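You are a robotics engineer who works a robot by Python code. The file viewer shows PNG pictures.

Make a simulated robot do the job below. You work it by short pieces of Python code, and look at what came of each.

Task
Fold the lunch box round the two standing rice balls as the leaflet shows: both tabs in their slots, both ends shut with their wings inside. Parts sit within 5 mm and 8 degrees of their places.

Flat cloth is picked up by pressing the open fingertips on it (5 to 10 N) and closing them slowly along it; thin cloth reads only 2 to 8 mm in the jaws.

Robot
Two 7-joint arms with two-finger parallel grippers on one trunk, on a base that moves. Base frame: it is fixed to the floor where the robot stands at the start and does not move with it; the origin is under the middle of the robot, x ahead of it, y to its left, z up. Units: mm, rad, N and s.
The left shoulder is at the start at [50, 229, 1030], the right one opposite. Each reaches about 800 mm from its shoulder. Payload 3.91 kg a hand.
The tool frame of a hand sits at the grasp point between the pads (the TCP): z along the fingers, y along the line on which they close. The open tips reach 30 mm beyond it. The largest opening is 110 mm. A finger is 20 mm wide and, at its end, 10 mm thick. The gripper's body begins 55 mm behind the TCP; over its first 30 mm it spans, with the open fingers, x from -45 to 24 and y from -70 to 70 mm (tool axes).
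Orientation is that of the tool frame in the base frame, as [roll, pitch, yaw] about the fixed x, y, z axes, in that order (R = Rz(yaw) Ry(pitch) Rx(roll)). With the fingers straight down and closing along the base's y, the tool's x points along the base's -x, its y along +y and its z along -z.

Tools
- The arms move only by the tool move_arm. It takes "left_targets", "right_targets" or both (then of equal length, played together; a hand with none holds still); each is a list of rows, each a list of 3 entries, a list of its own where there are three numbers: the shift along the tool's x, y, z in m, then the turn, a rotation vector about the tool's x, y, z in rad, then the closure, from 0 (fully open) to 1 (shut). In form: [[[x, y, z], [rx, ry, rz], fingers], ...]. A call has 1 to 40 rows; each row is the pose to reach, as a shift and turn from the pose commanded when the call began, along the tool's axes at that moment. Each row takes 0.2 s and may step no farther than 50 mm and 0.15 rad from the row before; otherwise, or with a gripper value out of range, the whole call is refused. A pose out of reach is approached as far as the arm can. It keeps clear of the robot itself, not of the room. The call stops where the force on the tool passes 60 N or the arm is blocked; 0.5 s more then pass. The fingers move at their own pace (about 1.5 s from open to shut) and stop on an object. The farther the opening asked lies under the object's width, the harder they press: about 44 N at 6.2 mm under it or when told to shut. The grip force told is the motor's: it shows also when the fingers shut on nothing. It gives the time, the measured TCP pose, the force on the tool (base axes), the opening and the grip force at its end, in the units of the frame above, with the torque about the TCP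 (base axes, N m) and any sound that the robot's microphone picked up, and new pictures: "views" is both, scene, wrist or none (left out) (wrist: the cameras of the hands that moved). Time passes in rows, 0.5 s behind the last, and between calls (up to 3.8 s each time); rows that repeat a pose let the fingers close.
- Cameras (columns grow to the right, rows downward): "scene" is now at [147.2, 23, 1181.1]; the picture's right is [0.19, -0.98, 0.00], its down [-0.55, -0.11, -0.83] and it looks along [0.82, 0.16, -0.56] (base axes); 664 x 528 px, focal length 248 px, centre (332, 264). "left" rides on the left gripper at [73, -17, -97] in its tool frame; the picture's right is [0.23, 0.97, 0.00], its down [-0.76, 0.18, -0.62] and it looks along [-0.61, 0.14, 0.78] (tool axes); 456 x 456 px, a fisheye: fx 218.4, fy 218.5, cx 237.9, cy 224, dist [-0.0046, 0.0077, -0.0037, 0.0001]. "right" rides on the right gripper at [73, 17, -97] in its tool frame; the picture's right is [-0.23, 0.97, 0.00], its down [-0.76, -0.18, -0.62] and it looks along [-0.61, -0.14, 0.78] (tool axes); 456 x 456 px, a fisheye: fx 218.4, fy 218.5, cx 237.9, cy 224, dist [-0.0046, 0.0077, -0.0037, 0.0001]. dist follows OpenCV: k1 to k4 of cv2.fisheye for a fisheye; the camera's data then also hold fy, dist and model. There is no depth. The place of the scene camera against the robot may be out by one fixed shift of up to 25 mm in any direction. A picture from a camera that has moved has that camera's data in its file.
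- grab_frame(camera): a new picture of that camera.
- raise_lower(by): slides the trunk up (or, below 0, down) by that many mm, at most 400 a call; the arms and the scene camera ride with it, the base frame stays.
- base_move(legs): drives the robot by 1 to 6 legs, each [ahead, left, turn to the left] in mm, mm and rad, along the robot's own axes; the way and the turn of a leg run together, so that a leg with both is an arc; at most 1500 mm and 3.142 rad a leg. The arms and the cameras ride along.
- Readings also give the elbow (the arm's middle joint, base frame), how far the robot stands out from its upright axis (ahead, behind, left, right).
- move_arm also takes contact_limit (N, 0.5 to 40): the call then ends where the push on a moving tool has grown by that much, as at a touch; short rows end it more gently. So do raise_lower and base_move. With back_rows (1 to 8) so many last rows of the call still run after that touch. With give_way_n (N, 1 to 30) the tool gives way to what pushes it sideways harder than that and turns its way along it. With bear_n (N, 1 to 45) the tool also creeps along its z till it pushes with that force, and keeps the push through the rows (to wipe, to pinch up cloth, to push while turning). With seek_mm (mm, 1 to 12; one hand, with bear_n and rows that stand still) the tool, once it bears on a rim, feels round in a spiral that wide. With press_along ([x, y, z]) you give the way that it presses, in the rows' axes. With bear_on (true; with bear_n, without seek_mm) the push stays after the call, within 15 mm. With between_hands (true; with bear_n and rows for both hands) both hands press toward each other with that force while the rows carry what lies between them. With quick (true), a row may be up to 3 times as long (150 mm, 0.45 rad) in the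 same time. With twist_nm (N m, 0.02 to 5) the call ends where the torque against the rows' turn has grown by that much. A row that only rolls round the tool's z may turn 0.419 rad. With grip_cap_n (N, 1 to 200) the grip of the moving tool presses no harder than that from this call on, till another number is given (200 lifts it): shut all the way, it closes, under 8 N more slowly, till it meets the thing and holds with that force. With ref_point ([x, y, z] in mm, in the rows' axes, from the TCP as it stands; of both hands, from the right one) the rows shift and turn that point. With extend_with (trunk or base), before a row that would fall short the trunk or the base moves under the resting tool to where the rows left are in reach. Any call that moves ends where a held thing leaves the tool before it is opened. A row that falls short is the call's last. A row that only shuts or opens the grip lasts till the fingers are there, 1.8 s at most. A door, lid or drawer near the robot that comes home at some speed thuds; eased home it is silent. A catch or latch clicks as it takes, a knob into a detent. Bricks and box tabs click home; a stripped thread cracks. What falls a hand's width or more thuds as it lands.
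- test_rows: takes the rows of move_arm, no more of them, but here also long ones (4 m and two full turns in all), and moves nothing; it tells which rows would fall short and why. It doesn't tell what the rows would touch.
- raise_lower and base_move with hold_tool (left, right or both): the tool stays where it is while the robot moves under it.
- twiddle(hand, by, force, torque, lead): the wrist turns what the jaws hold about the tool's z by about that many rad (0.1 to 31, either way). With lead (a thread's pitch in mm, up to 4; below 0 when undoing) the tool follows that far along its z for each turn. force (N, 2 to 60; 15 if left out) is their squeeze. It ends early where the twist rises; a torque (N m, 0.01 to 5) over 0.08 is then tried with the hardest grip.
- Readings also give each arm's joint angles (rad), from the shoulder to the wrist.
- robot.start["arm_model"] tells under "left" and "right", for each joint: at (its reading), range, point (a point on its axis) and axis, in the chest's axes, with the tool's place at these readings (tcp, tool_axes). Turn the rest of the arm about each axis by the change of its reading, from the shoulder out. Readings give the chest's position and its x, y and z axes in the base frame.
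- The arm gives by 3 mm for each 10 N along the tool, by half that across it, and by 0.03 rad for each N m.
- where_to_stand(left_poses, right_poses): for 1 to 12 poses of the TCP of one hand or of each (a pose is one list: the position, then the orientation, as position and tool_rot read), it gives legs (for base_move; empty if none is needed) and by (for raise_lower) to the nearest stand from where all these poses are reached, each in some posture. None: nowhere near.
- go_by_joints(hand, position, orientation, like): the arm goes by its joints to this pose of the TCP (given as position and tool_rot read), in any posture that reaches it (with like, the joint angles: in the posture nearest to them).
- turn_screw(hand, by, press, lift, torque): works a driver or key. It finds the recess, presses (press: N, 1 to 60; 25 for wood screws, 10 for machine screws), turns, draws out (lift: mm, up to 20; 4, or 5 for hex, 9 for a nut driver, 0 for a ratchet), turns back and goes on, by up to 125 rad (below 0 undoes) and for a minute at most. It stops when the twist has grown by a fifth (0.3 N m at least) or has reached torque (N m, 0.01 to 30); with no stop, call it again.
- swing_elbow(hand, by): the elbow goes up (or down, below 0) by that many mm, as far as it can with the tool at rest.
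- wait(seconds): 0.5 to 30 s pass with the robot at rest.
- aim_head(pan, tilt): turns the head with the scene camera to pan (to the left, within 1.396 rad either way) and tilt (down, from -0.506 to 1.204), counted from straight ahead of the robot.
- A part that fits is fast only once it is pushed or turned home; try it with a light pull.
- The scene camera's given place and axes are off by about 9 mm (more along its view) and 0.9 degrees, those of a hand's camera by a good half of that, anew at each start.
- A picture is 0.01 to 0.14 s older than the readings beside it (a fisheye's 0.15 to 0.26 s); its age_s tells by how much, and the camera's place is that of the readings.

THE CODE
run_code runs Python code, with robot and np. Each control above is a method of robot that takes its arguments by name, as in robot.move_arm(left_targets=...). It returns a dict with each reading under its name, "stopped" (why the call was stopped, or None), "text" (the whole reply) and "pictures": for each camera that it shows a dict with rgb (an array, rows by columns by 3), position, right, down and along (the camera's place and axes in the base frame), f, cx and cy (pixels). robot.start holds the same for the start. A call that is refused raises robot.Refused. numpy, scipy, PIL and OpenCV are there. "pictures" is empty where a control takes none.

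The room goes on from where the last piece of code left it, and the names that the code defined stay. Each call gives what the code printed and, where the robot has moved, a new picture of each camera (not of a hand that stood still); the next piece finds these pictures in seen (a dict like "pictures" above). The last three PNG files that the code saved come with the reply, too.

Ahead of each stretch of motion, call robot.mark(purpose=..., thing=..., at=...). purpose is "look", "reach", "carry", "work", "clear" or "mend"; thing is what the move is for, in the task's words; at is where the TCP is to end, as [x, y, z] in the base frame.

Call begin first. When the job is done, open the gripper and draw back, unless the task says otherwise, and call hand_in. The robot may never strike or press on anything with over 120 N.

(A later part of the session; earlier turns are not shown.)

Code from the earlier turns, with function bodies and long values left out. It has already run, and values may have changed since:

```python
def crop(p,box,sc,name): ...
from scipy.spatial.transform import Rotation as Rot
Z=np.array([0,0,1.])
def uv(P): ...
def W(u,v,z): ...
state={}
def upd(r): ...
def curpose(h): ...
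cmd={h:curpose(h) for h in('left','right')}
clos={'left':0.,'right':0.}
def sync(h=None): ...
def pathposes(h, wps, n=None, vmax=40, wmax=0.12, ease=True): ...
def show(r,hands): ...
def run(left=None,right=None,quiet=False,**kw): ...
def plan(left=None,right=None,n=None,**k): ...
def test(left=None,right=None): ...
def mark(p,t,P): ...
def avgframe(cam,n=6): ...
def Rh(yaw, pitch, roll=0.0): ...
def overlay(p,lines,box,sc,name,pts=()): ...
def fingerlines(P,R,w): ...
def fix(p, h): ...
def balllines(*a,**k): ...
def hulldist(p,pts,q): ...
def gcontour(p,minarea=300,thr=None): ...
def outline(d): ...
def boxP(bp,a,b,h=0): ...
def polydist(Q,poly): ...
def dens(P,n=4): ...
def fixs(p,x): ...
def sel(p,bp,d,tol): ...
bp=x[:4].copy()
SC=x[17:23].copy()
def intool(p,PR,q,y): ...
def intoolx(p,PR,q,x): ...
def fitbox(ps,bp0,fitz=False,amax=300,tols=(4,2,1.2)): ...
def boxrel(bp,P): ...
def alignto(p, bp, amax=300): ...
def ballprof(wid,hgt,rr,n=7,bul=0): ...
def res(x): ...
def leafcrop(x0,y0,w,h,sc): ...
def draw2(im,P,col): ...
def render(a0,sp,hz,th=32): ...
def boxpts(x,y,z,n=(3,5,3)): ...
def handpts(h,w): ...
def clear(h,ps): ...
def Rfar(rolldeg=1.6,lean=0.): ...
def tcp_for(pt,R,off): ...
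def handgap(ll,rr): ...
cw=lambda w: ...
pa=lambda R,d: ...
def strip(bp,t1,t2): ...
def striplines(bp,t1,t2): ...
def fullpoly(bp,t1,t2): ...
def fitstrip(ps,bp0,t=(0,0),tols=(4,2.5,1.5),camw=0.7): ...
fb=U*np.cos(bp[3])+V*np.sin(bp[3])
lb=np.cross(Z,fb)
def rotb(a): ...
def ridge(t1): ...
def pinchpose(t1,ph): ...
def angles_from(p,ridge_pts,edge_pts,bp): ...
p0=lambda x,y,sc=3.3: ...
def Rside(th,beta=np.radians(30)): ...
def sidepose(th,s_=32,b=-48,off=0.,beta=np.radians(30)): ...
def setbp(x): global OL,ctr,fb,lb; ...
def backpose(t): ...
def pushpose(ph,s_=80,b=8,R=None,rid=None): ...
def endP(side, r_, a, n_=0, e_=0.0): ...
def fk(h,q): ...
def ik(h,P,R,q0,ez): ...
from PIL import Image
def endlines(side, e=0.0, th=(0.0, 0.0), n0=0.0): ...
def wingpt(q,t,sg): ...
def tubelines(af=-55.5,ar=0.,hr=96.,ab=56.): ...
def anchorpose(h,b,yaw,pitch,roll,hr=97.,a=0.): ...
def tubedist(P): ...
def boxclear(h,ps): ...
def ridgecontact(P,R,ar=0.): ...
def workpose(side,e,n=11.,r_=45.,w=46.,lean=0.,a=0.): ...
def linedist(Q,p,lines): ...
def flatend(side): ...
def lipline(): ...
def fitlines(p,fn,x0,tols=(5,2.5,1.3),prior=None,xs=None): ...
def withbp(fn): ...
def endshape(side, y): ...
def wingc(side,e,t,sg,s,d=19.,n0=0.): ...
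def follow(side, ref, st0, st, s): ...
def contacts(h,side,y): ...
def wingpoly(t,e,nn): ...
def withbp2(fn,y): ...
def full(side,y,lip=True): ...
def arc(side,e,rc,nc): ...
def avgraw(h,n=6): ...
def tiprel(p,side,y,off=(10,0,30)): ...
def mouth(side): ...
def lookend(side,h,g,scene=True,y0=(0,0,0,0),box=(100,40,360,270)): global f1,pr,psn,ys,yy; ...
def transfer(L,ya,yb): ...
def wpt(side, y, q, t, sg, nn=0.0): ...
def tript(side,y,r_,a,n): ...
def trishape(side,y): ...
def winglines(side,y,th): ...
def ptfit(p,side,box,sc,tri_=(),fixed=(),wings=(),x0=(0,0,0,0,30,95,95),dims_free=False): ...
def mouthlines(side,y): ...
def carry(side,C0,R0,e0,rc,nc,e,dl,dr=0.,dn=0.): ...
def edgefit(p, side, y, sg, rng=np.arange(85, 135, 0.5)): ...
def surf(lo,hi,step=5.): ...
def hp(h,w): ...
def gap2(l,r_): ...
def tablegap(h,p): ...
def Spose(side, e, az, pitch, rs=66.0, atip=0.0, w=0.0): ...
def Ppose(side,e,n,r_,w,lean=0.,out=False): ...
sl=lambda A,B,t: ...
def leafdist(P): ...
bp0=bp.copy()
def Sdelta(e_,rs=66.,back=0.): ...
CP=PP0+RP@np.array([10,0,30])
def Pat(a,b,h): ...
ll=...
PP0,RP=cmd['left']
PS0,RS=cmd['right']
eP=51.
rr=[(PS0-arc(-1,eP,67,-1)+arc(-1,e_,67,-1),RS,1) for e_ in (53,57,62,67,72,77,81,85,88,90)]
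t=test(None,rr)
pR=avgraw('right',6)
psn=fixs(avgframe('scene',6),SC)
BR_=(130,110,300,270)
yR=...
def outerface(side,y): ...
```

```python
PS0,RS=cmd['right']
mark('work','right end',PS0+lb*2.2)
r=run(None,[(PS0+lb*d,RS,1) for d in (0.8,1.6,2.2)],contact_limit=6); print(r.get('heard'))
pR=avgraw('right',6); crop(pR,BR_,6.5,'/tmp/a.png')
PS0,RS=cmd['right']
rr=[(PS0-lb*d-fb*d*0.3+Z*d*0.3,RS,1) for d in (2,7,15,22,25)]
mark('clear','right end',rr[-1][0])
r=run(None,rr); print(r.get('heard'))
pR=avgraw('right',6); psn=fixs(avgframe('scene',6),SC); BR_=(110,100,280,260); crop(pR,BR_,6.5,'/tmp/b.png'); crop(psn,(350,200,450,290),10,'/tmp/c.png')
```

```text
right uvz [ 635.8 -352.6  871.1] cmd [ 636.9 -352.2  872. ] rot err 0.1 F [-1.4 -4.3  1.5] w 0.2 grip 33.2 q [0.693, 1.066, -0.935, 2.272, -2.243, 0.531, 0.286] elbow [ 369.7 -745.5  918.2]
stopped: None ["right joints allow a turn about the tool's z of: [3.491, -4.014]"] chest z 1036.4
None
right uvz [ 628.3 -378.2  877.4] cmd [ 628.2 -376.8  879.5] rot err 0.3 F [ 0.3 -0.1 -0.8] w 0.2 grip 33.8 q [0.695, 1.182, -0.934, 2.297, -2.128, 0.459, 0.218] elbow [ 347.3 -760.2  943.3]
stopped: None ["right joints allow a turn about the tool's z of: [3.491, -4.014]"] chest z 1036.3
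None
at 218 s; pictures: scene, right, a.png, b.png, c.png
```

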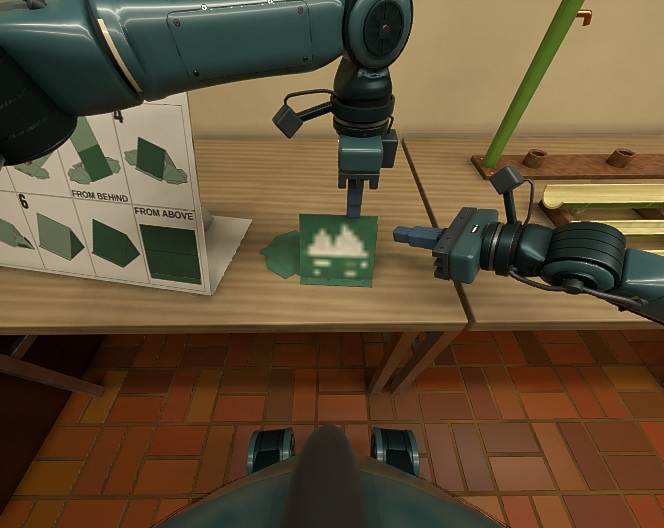

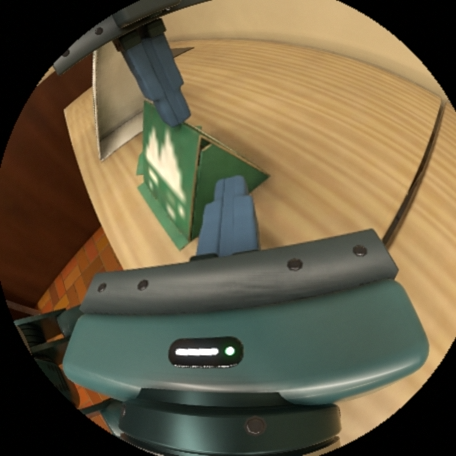

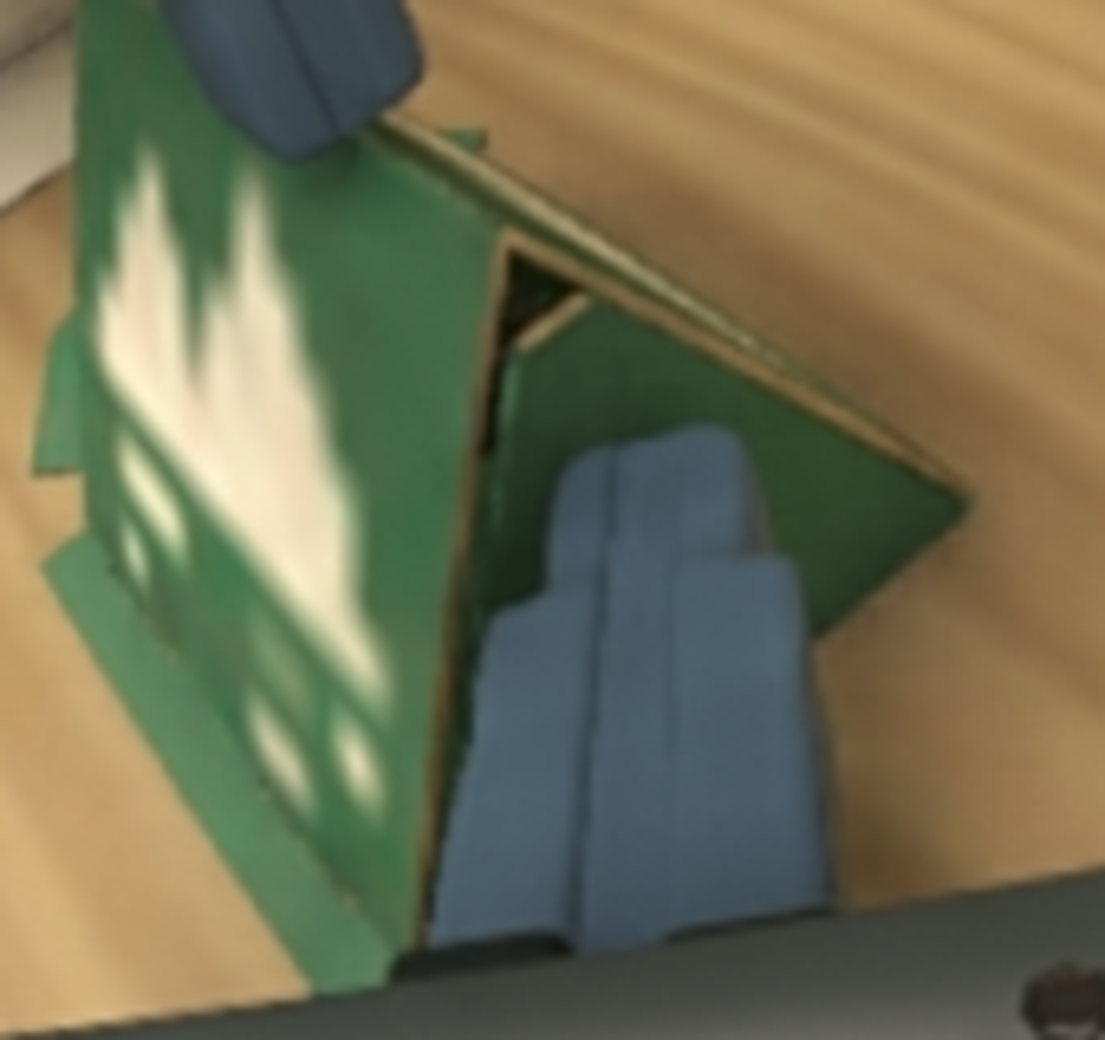

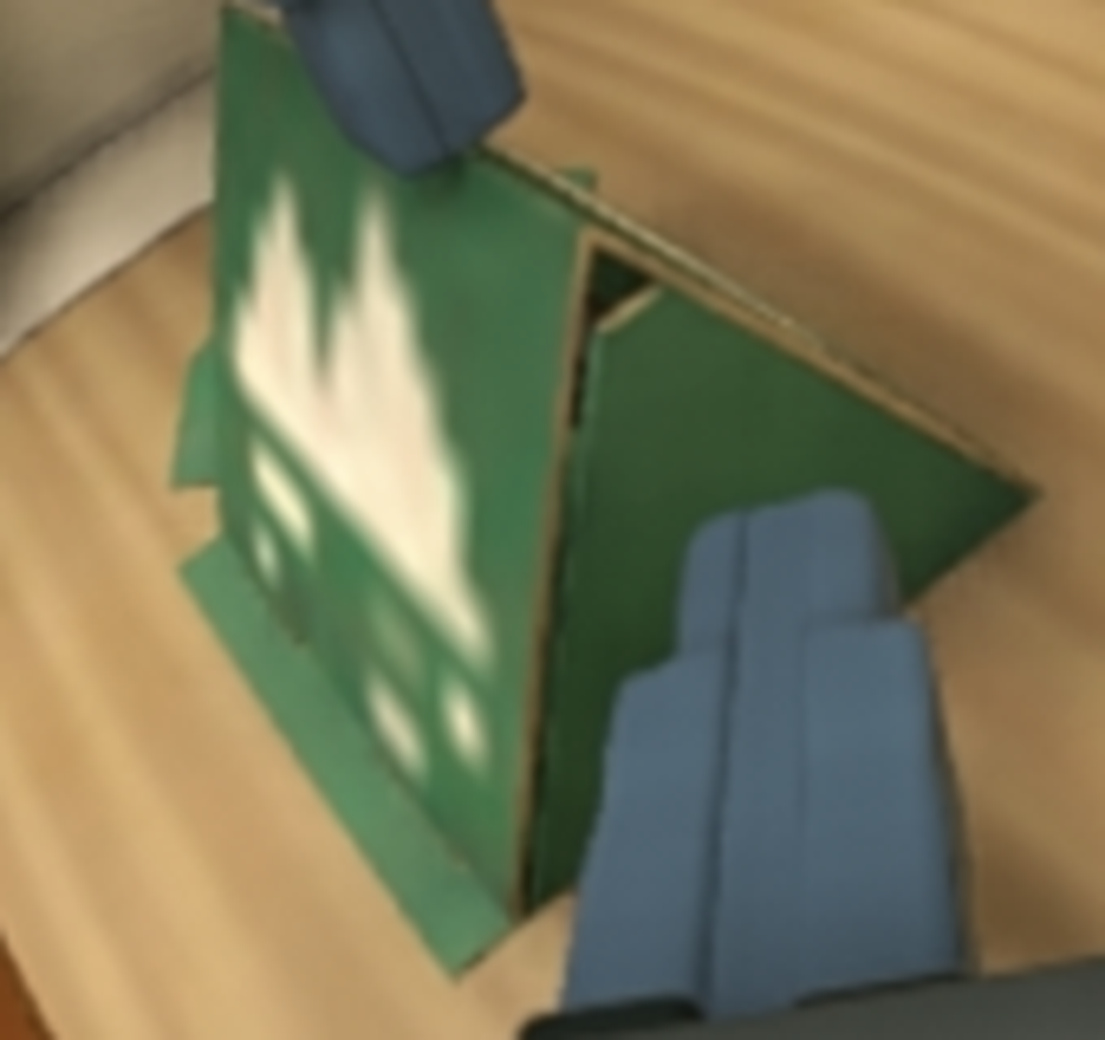

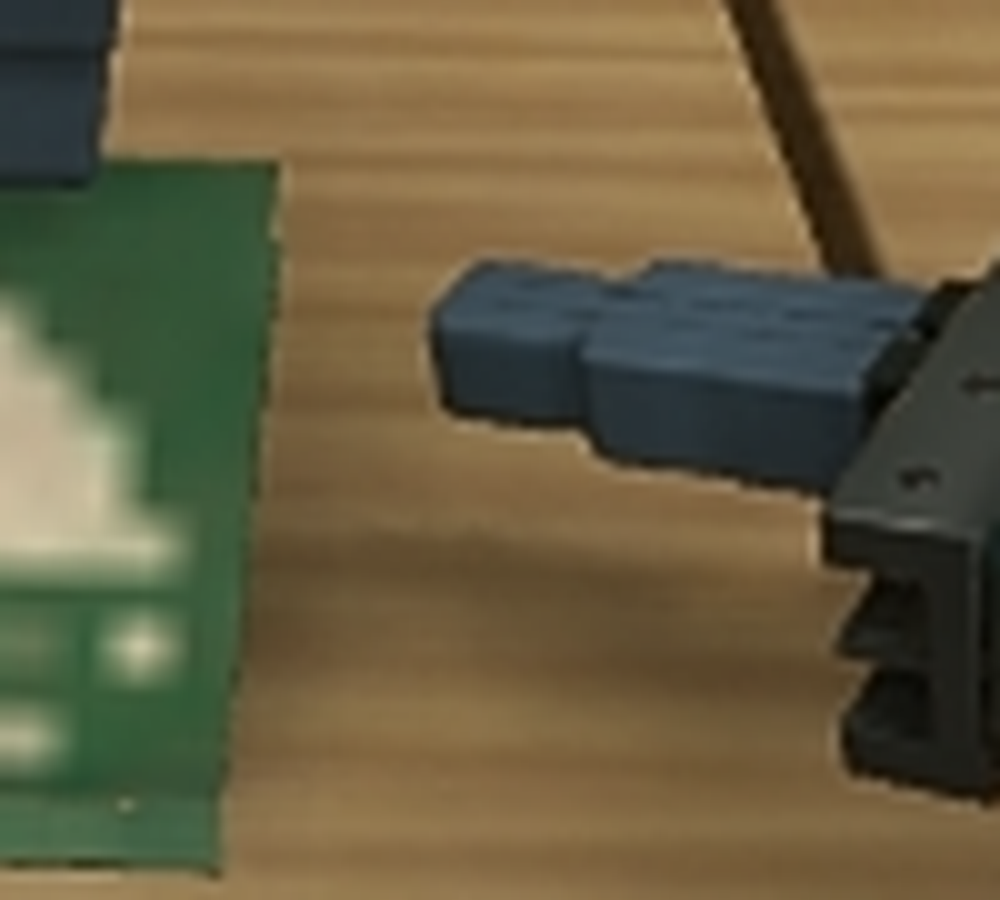

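```python
yR=ptfit(pR,-1,BR_,6.5,tri_=[((84.7,-4.4,-1),(604,335)),((84.7,4.4,-1),(668,290))],fixed=[((56.3,-61.4,-0.5),(1045,490)),((0,-61.4,94.8),(591,234)),((-69.5,61.4,-1),(178,572)),((-60,88.1,0),(171,488)),((-69.5,-61.4,-1),(455,978)),((-55.3,-61.4,0),(520,910)),((0,61.4,96),(222,8))],x0=(-1,7,-2,0,88,92,92))
overlay(pR,outerface(-1,yR)+mouthlines(-1,yR)+withbp2(lambda:[lipline()],yR),BR_,6.5,'/tmp/b.png')
ys,s_,n_=fitlines(psn,withbp(lambda:[flatend(1)[:-2],lipline()]),np.array([1,5,0.3,0.]),prior=np.array([.01,.01,10,.01])); print(ys,bp0)
bpB=bp0+np.array([ys[0]-1,ys[1],ys[2]-0.5,np.radians(ys[3])]); setbp(bpB); print(bp)
for sh in (0,-30,-45):
  setbp(bpB+np.array([0,sh,0,0]))
  for out in(True,False):
    Pp={e_:Ppose(1,e_,10,41,w,l,out) for e_,w,l in((26,95,0),(33,50,0),(51,52,0))}
    for az in(35,50,60,70):
      for pitch in(20,25):
        S=[Spose(1,e_,az,pitch) for e_ in Pp]; S0=Spose(1,10,az,pitch,rs=78)
        print(sh,out,az,pitch,'hands',[round(gap2(s,Pp[e_])) for s,e_ in zip(S,Pp)],'leaf S',round(leafdist(S0[0]+hp('left',0)@S0[1].T).min()),round(leafdist(S[0][0]+hp('left',0)@S[0][1].T).min()),'leaf P',round(leafdist(Pp[26][0]+hp('right',95)@Pp[26][1].T).min()),uv(S[0][0]-190*S[0][1][:,2]).round())
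setbp(bpB)
```

```text
[-1.6  4.2 -2.6  0.2 88.5 92.  92. ] res [[0.1, 0.1], [-0.4, 0.3], [-0.7, -0.8], [-0.5, -0.6], [0.7, 0.7], [0.6, -0.1], [0.2, 0.0], [0.3, 1.0], [0.4, -0.6]] {'a': -4.7, 'x': 32.4, 'h': 76.4, 'r': 77.2, 'n': -30.4, 'lean': 49.1, 'yaxis': [-32.7, 0.1]}
[ 1.5  4.7  0.3 -0.5] [ 656.7 -264.9  800.9   -0. ]
[ 657.2 -260.1  800.7   -0.1]
0 True 35 20 hands [22, 20, 16] leaf S -60 -54 leaf P -17 [558.  44. 895.]
0 True 35 25 hands [11, 9, 7] leaf S -59 -54 leaf P -17 [562.  39. 913.]
0 True 50 20 hands [28, 19, 17] leaf S -48 -41 leaf P -17 [515.  12. 895.]
0 True 50 25 hands [28, 18, 16] leaf S -48 -41 leaf P -17 [520.   7. 913.]
0 True 60 20 hands [23, 15, 12] leaf S -35 -32 leaf P -17 [492. -16. 895.]
0 True 60 25 hands [22, 14, 12] leaf S -35 -30 leaf P -17 [497. -20. 913.]
0 True 70 20 hands [17, 10, 8] leaf S -23 -20 leaf P -17 [474. -48. 895.]
0 True 70 25 hands [16, 10, 7] leaf S -21 -17 leaf P -17 [480. -50. 913.]
0 False 35 20 hands [35, 20, 20] leaf S -60 -54 leaf P 41 [558.  44. 895.]
0 False 35 25 hands [30, 20, 20] leaf S -59 -54 leaf P 41 [562.  39. 913.]
0 False 50 20 hands [26, 19, 17] leaf S -48 -41 leaf P 41 [515.  12. 895.]
0 False 50 25 hands [20, 18, 16] leaf S -48 -41 leaf P 41 [520.   7. 913.]
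0 False 60 20 hands [16, 15, 12] leaf S -35 -32 leaf P 41 [492. -16. 895.]
0 False 60 25 hands [11, 11, 8] leaf S -35 -30 leaf P 41 [497. -20. 913.]
0 False 70 20 hands [5, 5, 2] leaf S -23 -20 leaf P 41 [474. -48. 895.]
0 False 70 25 hands [2, 2, 2] leaf S -21 -17 leaf P 41 [480. -50. 913.]
-30 True 35 20 hands [22, 20, 16] leaf S -51 -47 leaf P 11 [558.  14. 895.]
-30 True 35 25 hands [11, 9, 7] leaf S -51 -46 leaf P 11 [562.   9. 913.]
-30 True 50 20 hands [28, 19, 17] leaf S -36 -31 leaf P 11 [515. -18. 895.]
-30 True 50 25 hands [28, 18, 16] leaf S -36 -29 leaf P 11 [520. -23. 913.]
-30 True 60 20 hands [23, 15, 12] leaf S -26 -18 leaf P 11 [492. -46. 895.]
-30 True 60 25 hands [22, 14, 12] leaf S -26 -17 leaf P 11 [497. -50. 913.]
-30 True 70 20 hands [17, 10, 8] leaf S -15 -2 leaf P 11 [474. -78. 895.]
-30 True 70 25 hands [16, 10, 7] leaf S -16 -1 leaf P 11 [480. -80. 913.]
-30 False 35 20 hands [35, 20, 20] leaf S -51 -47 leaf P 68 [558.  14. 895.]
-30 False 35 25 hands [30, 20, 20] leaf S -51 -46 leaf P 68 [562.   9. 913.]
-30 False 50 20 hands [26, 19, 17] leaf S -36 -31 leaf P 68 [515. -18. 895.]
-30 False 50 25 hands [20, 18, 16] leaf S -36 -29 leaf P 68 [520. -23. 913.]
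-30 False 60 20 hands [16, 15, 12] leaf S -26 -18 leaf P 68 [492. -46. 895.]
-30 False 60 25 hands [11, 11, 8] leaf S -26 -17 leaf P 68 [497. -50. 913.]
-30 False 70 20 hands [5, 5, 2] leaf S -15 -2 leaf P 68 [474. -78. 895.]
-30 False 70 25 hands [2, 2, 2] leaf S -16 -1 leaf P 68 [480. -80. 913.]
-45 True 35 20 hands [22, 20, 16] leaf S -48 -44 leaf P 26 [558.  -1. 895.]
-45 True 35 25 hands [11, 9, 7] leaf S -48 -43 leaf P 26 [562.  -6. 913.]
-45 True 50 20 hands [28, 19, 17] leaf S -32 -24 leaf P 26 [515. -33. 895.]
-45 True 50 25 hands [28, 18, 16] leaf S -31 -23 leaf P 26 [520. -38. 913.]
-45 True 60 20 hands [23, 15, 12] leaf S -20 -10 leaf P 26 [492. -61. 895.]
-45 True 60 25 hands [22, 14, 12] leaf S -19 -8 leaf P 26 [497. -65. 913.]
-45 True 70 20 hands [17, 10, 8] leaf S -5 8 leaf P 26 [474. -93. 895.]
-45 True 70 25 hands [16, 10, 7] leaf S -5 10 leaf P 26 [480. -95. 913.]
-45 False 35 20 hands [35, 20, 20] leaf S -48 -44 leaf P 83 [558.  -1. 895.]
-45 False 35 25 hands [30, 20, 20] leaf S -48 -43 leaf P 83 [562.  -6. 913.]
-45 False 50 20 hands [26, 19, 17] leaf S -32 -24 leaf P 83 [515. -33. 895.]
-45 False 50 25 hands [20, 18, 16] leaf S -31 -23 leaf P 83 [520. -38. 913.]
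-45 False 60 20 hands [16, 15, 12] leaf S -20 -10 leaf P 83 [492. -61. 895.]
-45 False 60 25 hands [11, 11, 8] leaf S -19 -8 leaf P 83 [497. -65. 913.]
-45 False 70 20 hands [5, 5, 2] leaf S -5 8 leaf P 83 [474. -93. 895.]
-45 False 70 25 hands [2, 2, 2] leaf S -5 10 leaf P 83 [480. -95. 913.]
at 218 s; pictures: b.png
```

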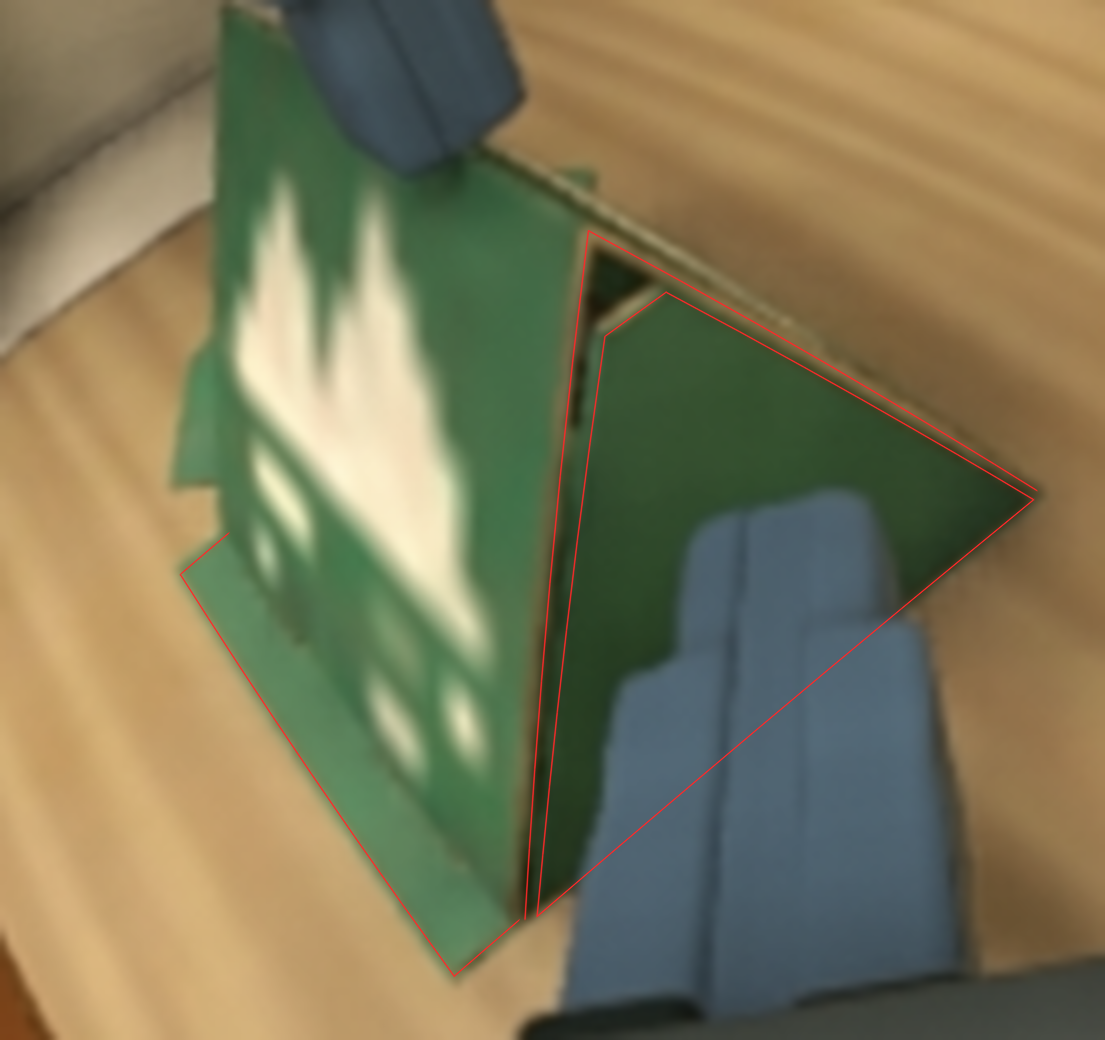

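```python
print(np.degrees(bpB[3]),uv(np.array(state['chest position'])))
C_=np.array(state['chest axes']).T; shL=np.array(state['chest position'])+C_@np.array([50,229,0]); print(uv(shL))
res_=[]
for du,dv in((0,-45),(-15,-42),(-30,-33)):
  for yw in(15,20,25):
    setbp(np.array([655+du,-266+dv,bpB[2],np.radians(yw)]))
    Pp={e_:Ppose(1,e_,10,41,w,0,True) for e_,w in((26,98),(51,52))}
    for az in(35,42,50):
        pitch=21
        S=[Spose(1,e_,az,pitch) for e_ in Pp]; S0=Spose(1,22,az,pitch,rs=66); S0=(S0[0]+lb*30-fb*20,S0[1],1)
        Wc=S0[0]-190*S0[1][:,2]
        print(du,dv,yw,az,'hands',[round(gap2(s,Pp[e_])) for s,e_ in zip(S,Pp)],'leafS',round(leafdist(S0[0]+hp('left',0)@S0[1].T).min()),round(leafdist(S[0][0]+hp('left',0)@S[0][1].T).min()),'leafP',round(leafdist(Pp[26][0]+hp('right',98)@Pp[26][1].T).min()),'table',round(tablegap('left',S0)),'wrist',uv(Wc).round(),round(np.linalg.norm(Wc-shL)))
setbp(bpB)
```

```text
-3.3470394672965345 [ 198.1 -251.8 1036.3]
[ 246.   -22.4 1036.3]
0 -45 15 35 hands [20, 14] leafS 5 5 leafP 42 table 5 wrist [439. -28. 894.] 240
0 -45 15 42 hands [27, 19] leafS 18 18 leafP 42 table 5 wrist [423. -48. 894.] 228
0 -45 15 50 hands [29, 16] leafS 33 32 leafP 42 table 5 wrist [408. -73. 894.] 222
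0 -45 20 35 hands [20, 14] leafS 26 22 leafP 53 table 5 wrist [415. -48. 894.] 222
0 -45 20 42 hands [27, 19] leafS 40 34 leafP 53 table 5 wrist [401. -69. 894.] 216
0 -45 20 50 hands [29, 16] leafS 56 48 leafP 53 table 5 wrist [388. -95. 894.] 214
0 -45 25 35 hands [20, 14] leafS 49 39 leafP 67 table 5 wrist [393. -70. 894.] 210
0 -45 25 42 hands [27, 19] leafS 63 51 leafP 67 table 5 wrist [381. -92. 894.] 208
0 -45 25 50 hands [29, 16] leafS 79 67 leafP 67 table 7 wrist [ 370. -119.  894.] 213
-15 -42 15 35 hands [20, 14] leafS 19 11 leafP 48 table 5 wrist [424. -25. 894.] 228
-15 -42 15 42 hands [27, 19] leafS 32 22 leafP 48 table 5 wrist [408. -45. 894.] 217
-15 -42 15 50 hands [29, 16] leafS 47 36 leafP 48 table 5 wrist [393. -70. 894.] 210
-15 -42 20 35 hands [20, 14] leafS 40 27 leafP 61 table 5 wrist [400. -45. 894.] 211
-15 -42 20 42 hands [27, 19] leafS 54 39 leafP 61 table 5 wrist [386. -66. 894.] 204
-15 -42 20 50 hands [29, 16] leafS 69 55 leafP 61 table 7 wrist [373. -92. 894.] 203
-15 -42 25 35 hands [20, 14] leafS 62 45 leafP 76 table 5 wrist [378. -67. 894.] 199
-15 -42 25 42 hands [27, 19] leafS 76 59 leafP 76 table 7 wrist [366. -89. 894.] 198
-15 -42 25 50 hands [29, 16] leafS 91 76 leafP 76 table 7 wrist [ 355. -116.  894.] 203
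-30 -33 15 35 hands [20, 14] leafS 34 12 leafP 53 table 5 wrist [409. -16. 894.] 216
-30 -33 15 42 hands [27, 19] leafS 47 25 leafP 53 table 5 wrist [393. -36. 894.] 205
-30 -33 15 50 hands [29, 16] leafS 61 41 leafP 53 table 5 wrist [378. -61. 894.] 198
-30 -33 20 35 hands [20, 14] leafS 55 31 leafP 67 table 5 wrist [385. -36. 894.] 199
-30 -33 20 42 hands [27, 19] leafS 67 45 leafP 67 table 7 wrist [371. -57. 894.] 193
-30 -33 20 50 hands [29, 16] leafS 82 62 leafP 67 table 7 wrist [358. -83. 894.] 191
-30 -33 25 35 hands [20, 14] leafS 75 52 leafP 81 table 7 wrist [363. -58. 894.] 188
-30 -33 25 42 hands [27, 19] leafS 88 66 leafP 81 table 7 wrist [351. -80. 894.] 186
-30 -33 25 50 hands [29, 16] leafS 103 83 leafP 81 table 7 wrist [ 340. -107.  894.] 191
at 218 s; pictures: none, as the robot has not moved
```

```python
bpT=np.array([655-2,-266-42,bpB[2],np.radians(20)])
def pose6(p): return [float(x) for x in p[0]]+[float(x) for x in Rot.from_matrix(p[1]).as_euler('xyz')]
setbp(bpT)
Sl=[Spose(1,e_,42,22) for e_ in (26,51,90)]; S0=Spose(1,22,42,22); S0=(S0[0]+lb*30-fb*20,S0[1],1)
Pr=[Ppose(1,e_,10,41,w,0,True) for e_,w in((26,98),(51,52))]
print(robot.where_to_stand(left_poses=[pose6(p) for p in [S0]+Sl],right_poses=[pose6(p) for p in Pr])['text'])
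c0=list(state['chest position'])
for dz in(0,80,130,170):
    state['chest position']=[c0[0],c0[1],c0[2]+dz]
    for ez in(920+dz*0.6,990+dz*0.6):
        q,err,el=ik('left',S0[0],S0[1],np.array([0.7,1.3,-1.0,2.2,1.9,-0.4,1.5]),ez); print(dz,'S',q.round(2),round(err,1),el.round())
    q,err,el=ik('right',Pr[0][0],Pr[0][1],np.array([1.4,0.6,-1.3,1.8,-1.7,1.7,-0.4]),1030+dz*0.7); print(dz,'P',q.round(2),round(err,1),el.round())
state['chest position']=c0; setbp(bpB)
```

```text
legs: []
by: 200.0
0 S [ 0.9  1.  -1.6  2.6  2.8  1.1  1.4] 0.0 [381. 232. 920.]
0 S [ 1.4  0.9 -2.1  2.6  2.8  1.2  1.7] 0.0 [439. 216. 990.]
0 P [ 1.6  0.1 -1.5  1.6 -1.6  1.6 -0.5] 0.0 [ 560. -505. 1030.]
80 S [ 0.7  1.  -1.7  2.4  2.5  1.   1.5] 0.0 [365. 223. 968.]
80 S [ 1.3  0.8 -2.3  2.4  2.5  1.2  1.9] 0.0 [ 456.  193. 1038.]
80 P [ 1.5  0.1 -1.7  1.6 -1.7  1.4 -0.5] 0.0 [ 559. -503. 1086.]
130 S [ 0.6  0.9 -1.7  2.2 -0.8 -0.9  4.8] 0.0 [358. 213. 998.]
130 S [ 1.2  0.7 -2.4  2.2  2.4  1.2  2. ] 0.0 [ 468.  171. 1068.]
130 P [ 1.4  0.1 -1.8  1.5 -1.7  1.3 -0.5] 0.0 [ 557. -496. 1121.]
170 S [ 0.6  0.9 -1.7  2.1 -0.9 -0.9  4.9] 0.0 [ 354.  203. 1022.]
170 S [ 1.2  0.6 -2.5  2.1  2.4  1.3  2.2] 0.0 [ 479.  148. 1092.]
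170 P [ 1.4  0.1 -1.9  1.4 -1.7  1.2 -0.5] 0.0 [ 556. -486. 1149.]
at 218 s; pictures: scene
```

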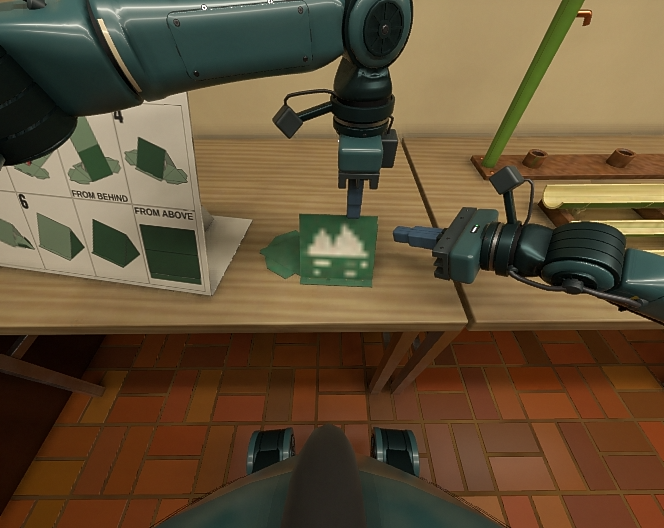

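```python
mark('clear','lunch box',curpose('left')[0]+Z*150)
r=upd(robot.raise_lower(by=150)); sync(); show(r,['left','right'])
pR=avgraw('right',8); psn=fixs(avgframe('scene',8),SC); pl=avgraw('left',6)
crop(pR,(120,100,300,280),6,'/tmp/b.png'); Image.fromarray(psn['rgb']).resize((1328,1056),Image.LANCZOS).save('/tmp/c.png')
```

```text
left uvz [ 654.5 -282.2 1071.2] cmd [ 654.5 -282.2 1071.2] rot err 0.0 F [-0.7 -0.4  0.8] w 0.1 grip 34.2 q [1.782, 0.119, -1.606, 1.401, 1.789, -1.602, -0.347] elbow [ 550.1   -6.2 1251.8]
right uvz [ 629.6 -376.9 1027.4] cmd [ 629.6 -376.9 1027.4] rot err 0.0 F [ 0.3 -0.1  0.9] w 0.2 grip 34.2 q [0.696, 1.182, -0.934, 2.299, -2.131, 0.459, 0.223] elbow [ 348.7 -762.1 1090.9]
stopped: None [] chest z 1185.4
at 220 s; pictures: scene, right, left, b.png, c.png
```

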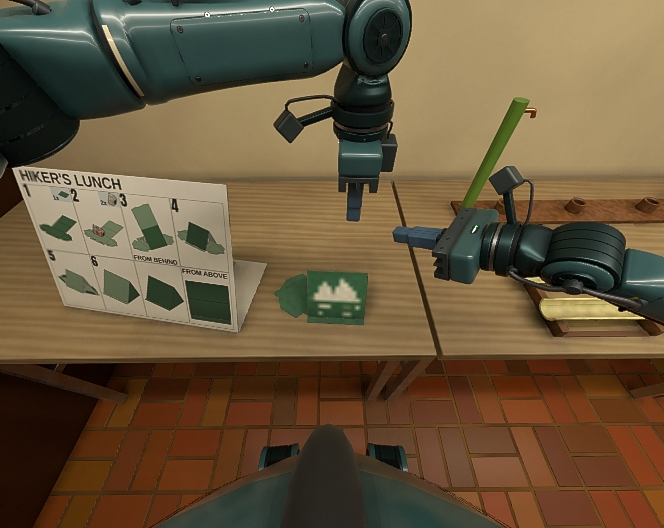

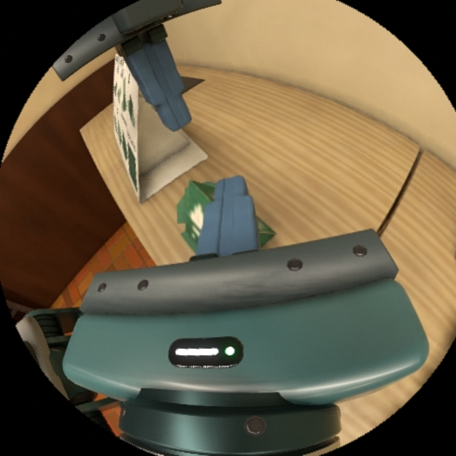

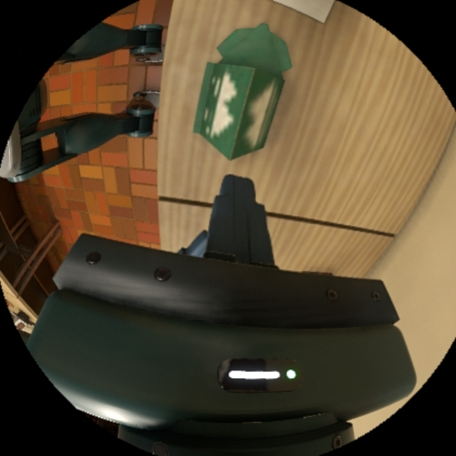

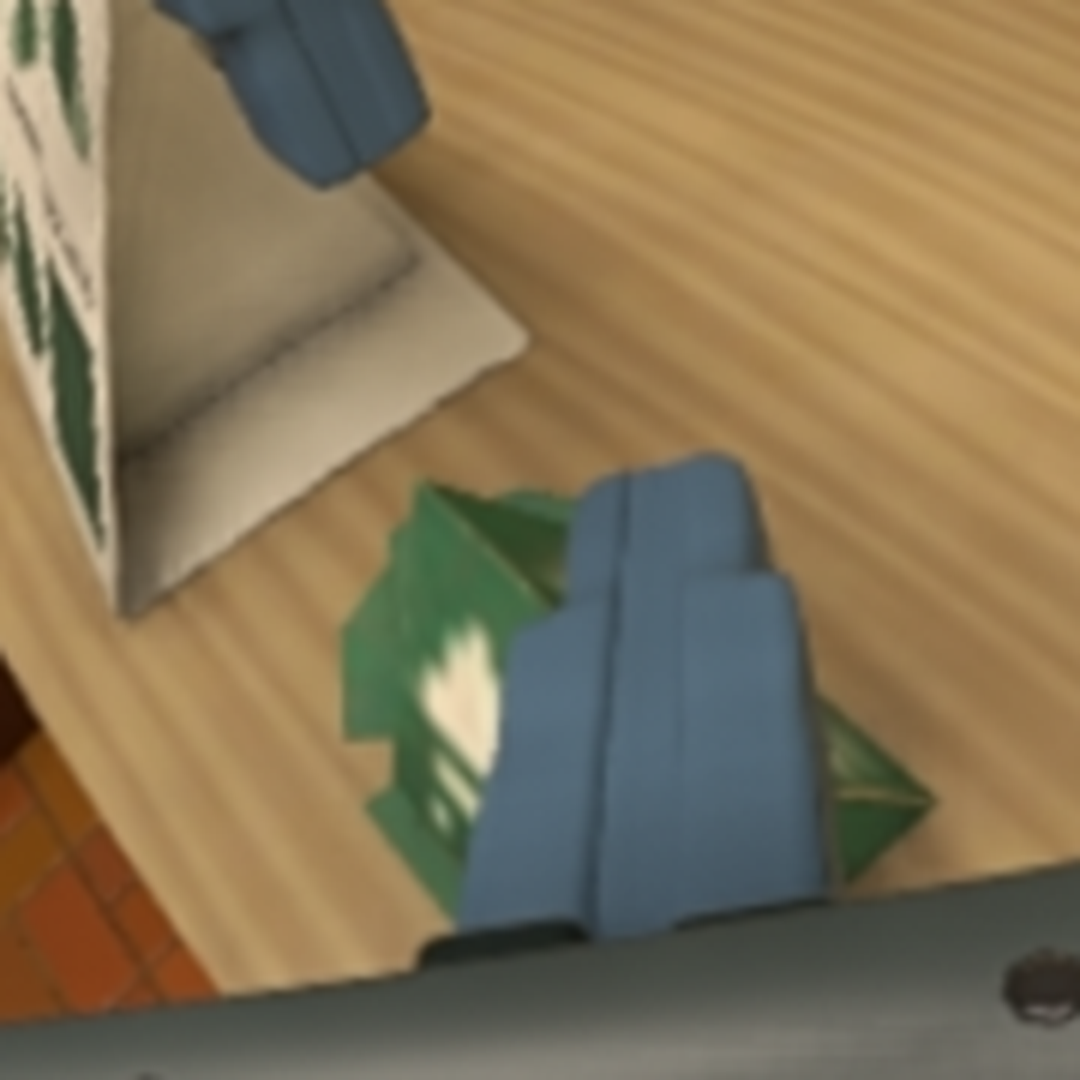

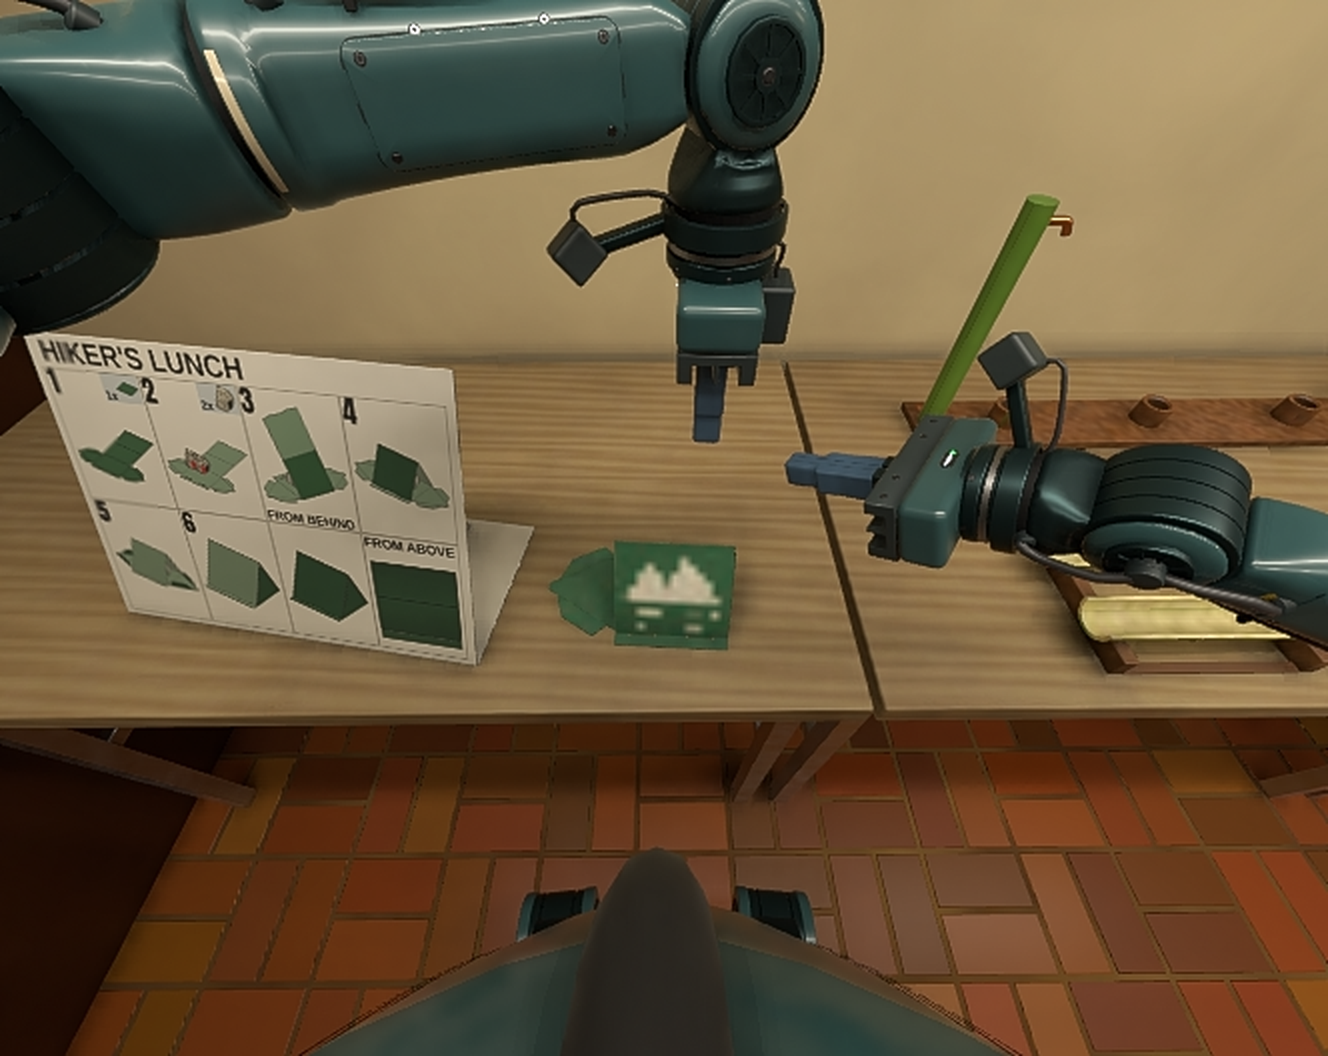

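```python
bpT=np.array([653,-301,bpB[2],np.radians(21)])
setbp(bpT); S0=Spose(1,22,42,22); SL=(S0[0]+lb*32-fb*20+Z*22,S0[1],1.)
setbp(bpB)
Rg=Rh(bp[3]-np.pi/2,0); G=(tcp_for(boxP(bp,0,-44,84),Rg,(0,0,30)),Rg,cw(44))
PL,RL=cmd['left']; PR,RR=cmd['right']
print(np.degrees(Rot.from_matrix(RL.T@SL[1]).magnitude()),uv(SL[0]))
wl=[(W(610,-205,1015),sl(RL,SL[1],0.38),1.),(W(565,-158,925),sl(RL,SL[1],0.78),1.),SL]
wr=[(W(640,-352,1010),sl(RR,Rg,0.45),cw(15)),(boxP(bp,0,-52,165),sl(RR,Rg,0.9),cw(44)),G]
ll,rr=plan(wl,wr,wmax=0.135,vmax=40)
print(len(ll),test(ll,rr)); print([round(gap2(a,b)) for a,b in zip(ll,rr)],clear('left',ll).round(),boxclear('left',ll).round(),boxclear('right',rr).round(),[round(tablegap('left',p)) for p in ll],sep='\n')
q=np.array(state['left_joint angles']); 
for i,p in enumerate(ll):
    q,err,el=ik('left',p[0],p[1],q,1250-(1250-1020)*(i+1)/len(ll))
    if i%3==0 or i==len(ll)-1: 
        pts=fk('left',q)[2]; F=np.linspace(pts[3],pts[5],12); print(i,q.round(2),round(err,1),el.round(),'forearm to leaflet',round(leafdist(F).min()))
```

```text
126.83219414996073 [ 552.  -142.5  848.4]
19 every row is in reach
[62, 69, 76, 71, 57, 47, 57, 54, 50, 64, 81, 90, 97, 108, 122, 137, 141, 141, 140]
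[163. 159. 154. 149. 145. 142. 140. 132. 124. 118. 112. 107. 104. 100.  98.  89.  76.  64.  55.]
[139. 133. 127. 119. 111. 101.  91.  82.  75.  73.  73.  73.  73.  72.  69.  66.  62.  58.  55.]
[111. 109. 106. 103.  99.  94.  89.  84.  79.  74.  68.  62.  55.  48.  41.  34.  26.  18.  12.]
[238, 233, 227, 219, 210, 201, 190, 179, 167, 155, 141, 127, 113, 99, 83, 68, 53, 39, 28]
0 [ 1.7  0.1 -1.6  1.5  1.7 -1.6 -0.3] 0.0 [ 552.    6. 1238.] forearm to leaflet 232
3 [ 1.6  0.2 -1.5  1.7  1.4 -1.8 -0.5] 0.0 [ 552.   34. 1202.] forearm to leaflet 217
6 [ 1.5  0.3 -1.5  2.   1.1 -1.8 -0.6] 0.0 [ 544.   68. 1165.] forearm to leaflet 216
9 [ 1.4  0.5 -1.6  2.3  0.7 -1.8 -0.8] 0.0 [ 525.  105. 1129.] forearm to leaflet 222
12 [ 1.2  0.6 -1.9  2.4  0.1 -1.6 -1.1] 0.0 [ 488.  149. 1093.] forearm to leaflet 240
15 [ 1.   0.8 -1.9  2.4 -0.4 -1.3 -1.3] 0.0 [ 427.  195. 1056.] forearm to leaflet 240
18 [ 0.6  0.9 -1.7  2.2 -0.8 -0.9 -1.5] 0.0 [ 352.  218. 1020.] forearm to leaflet 212
at 220 s; pictures: scene
```

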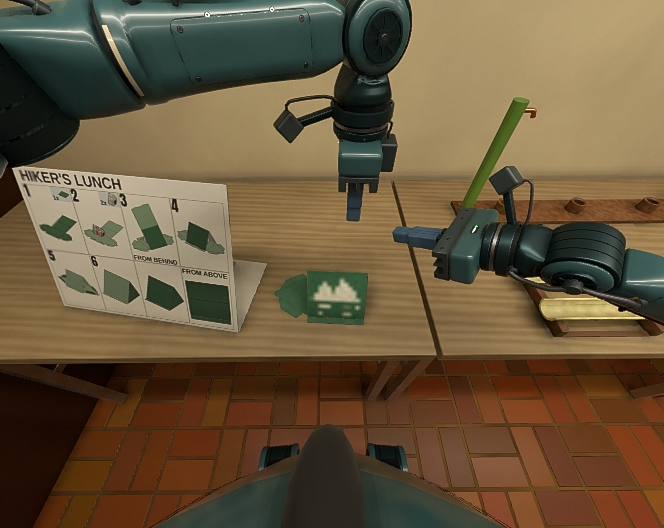

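```python
mark('reach','lunch box',G[0])
r=run(ll,rr,grip_cap_n=200)
pR=avgraw('right',6); pl=avgraw('left',6)
bp0=bp.copy()
yR,s_,n_=fitlines(pR,withbp(lambda:[flatend(1),lipline()]),np.zeros(4),prior=np.array([.01,.01,.3,.01])); print(yR,s_,n_,tiprel(pR,-1,np.r_[yR,0],(0,0,30)))
overlay(pR,withbp2(lambda:tubelines()+[flatend(1)],yR)+fingerlines(*pR['tool'],state['right_width']),(80,0,380,270),3.5,'/tmp/b.png');
```

```text
left uvz [ 553.1 -144.1  850.1] cmd [ 552.  -142.5  848.4] rot err 0.3 F [-0.9  0.   0. ] w 0.1 grip 34.0 q [1.349, 0.592, -2.56, 2.217, -0.67, -1.372, -0.963] elbow [ 499.   144.  1112.8]
right uvz [ 654.3 -304.9  914.7] cmd [ 654.6 -304.1  914.7] rot err 0.3 F [ 0.9 -0.5 -0.9] w 44.1 grip 0.2 q [1.26, 0.396, -1.429, 1.627, -1.854, 1.6, -0.295] elbow [ 532.5 -581.6 1101. ]
stopped: None ["left joints allow a turn about the tool's z of: [1.92, -6.283]", "right joints allow a turn about the tool's z of: [3.491, -2.618]"] chest z 1188.0
[-1.  -0.2 -0.   0.4] 0.363568100077394 511 {'a': 1.5, 'x': -18.4, 'h': 85.8, 'r': -18.4, 'n': 85.8, 'lean': 0.2, 'yaxis': [-0.6, -0.2]}
at 225 s; pictures: scene, right, left, b.png
```

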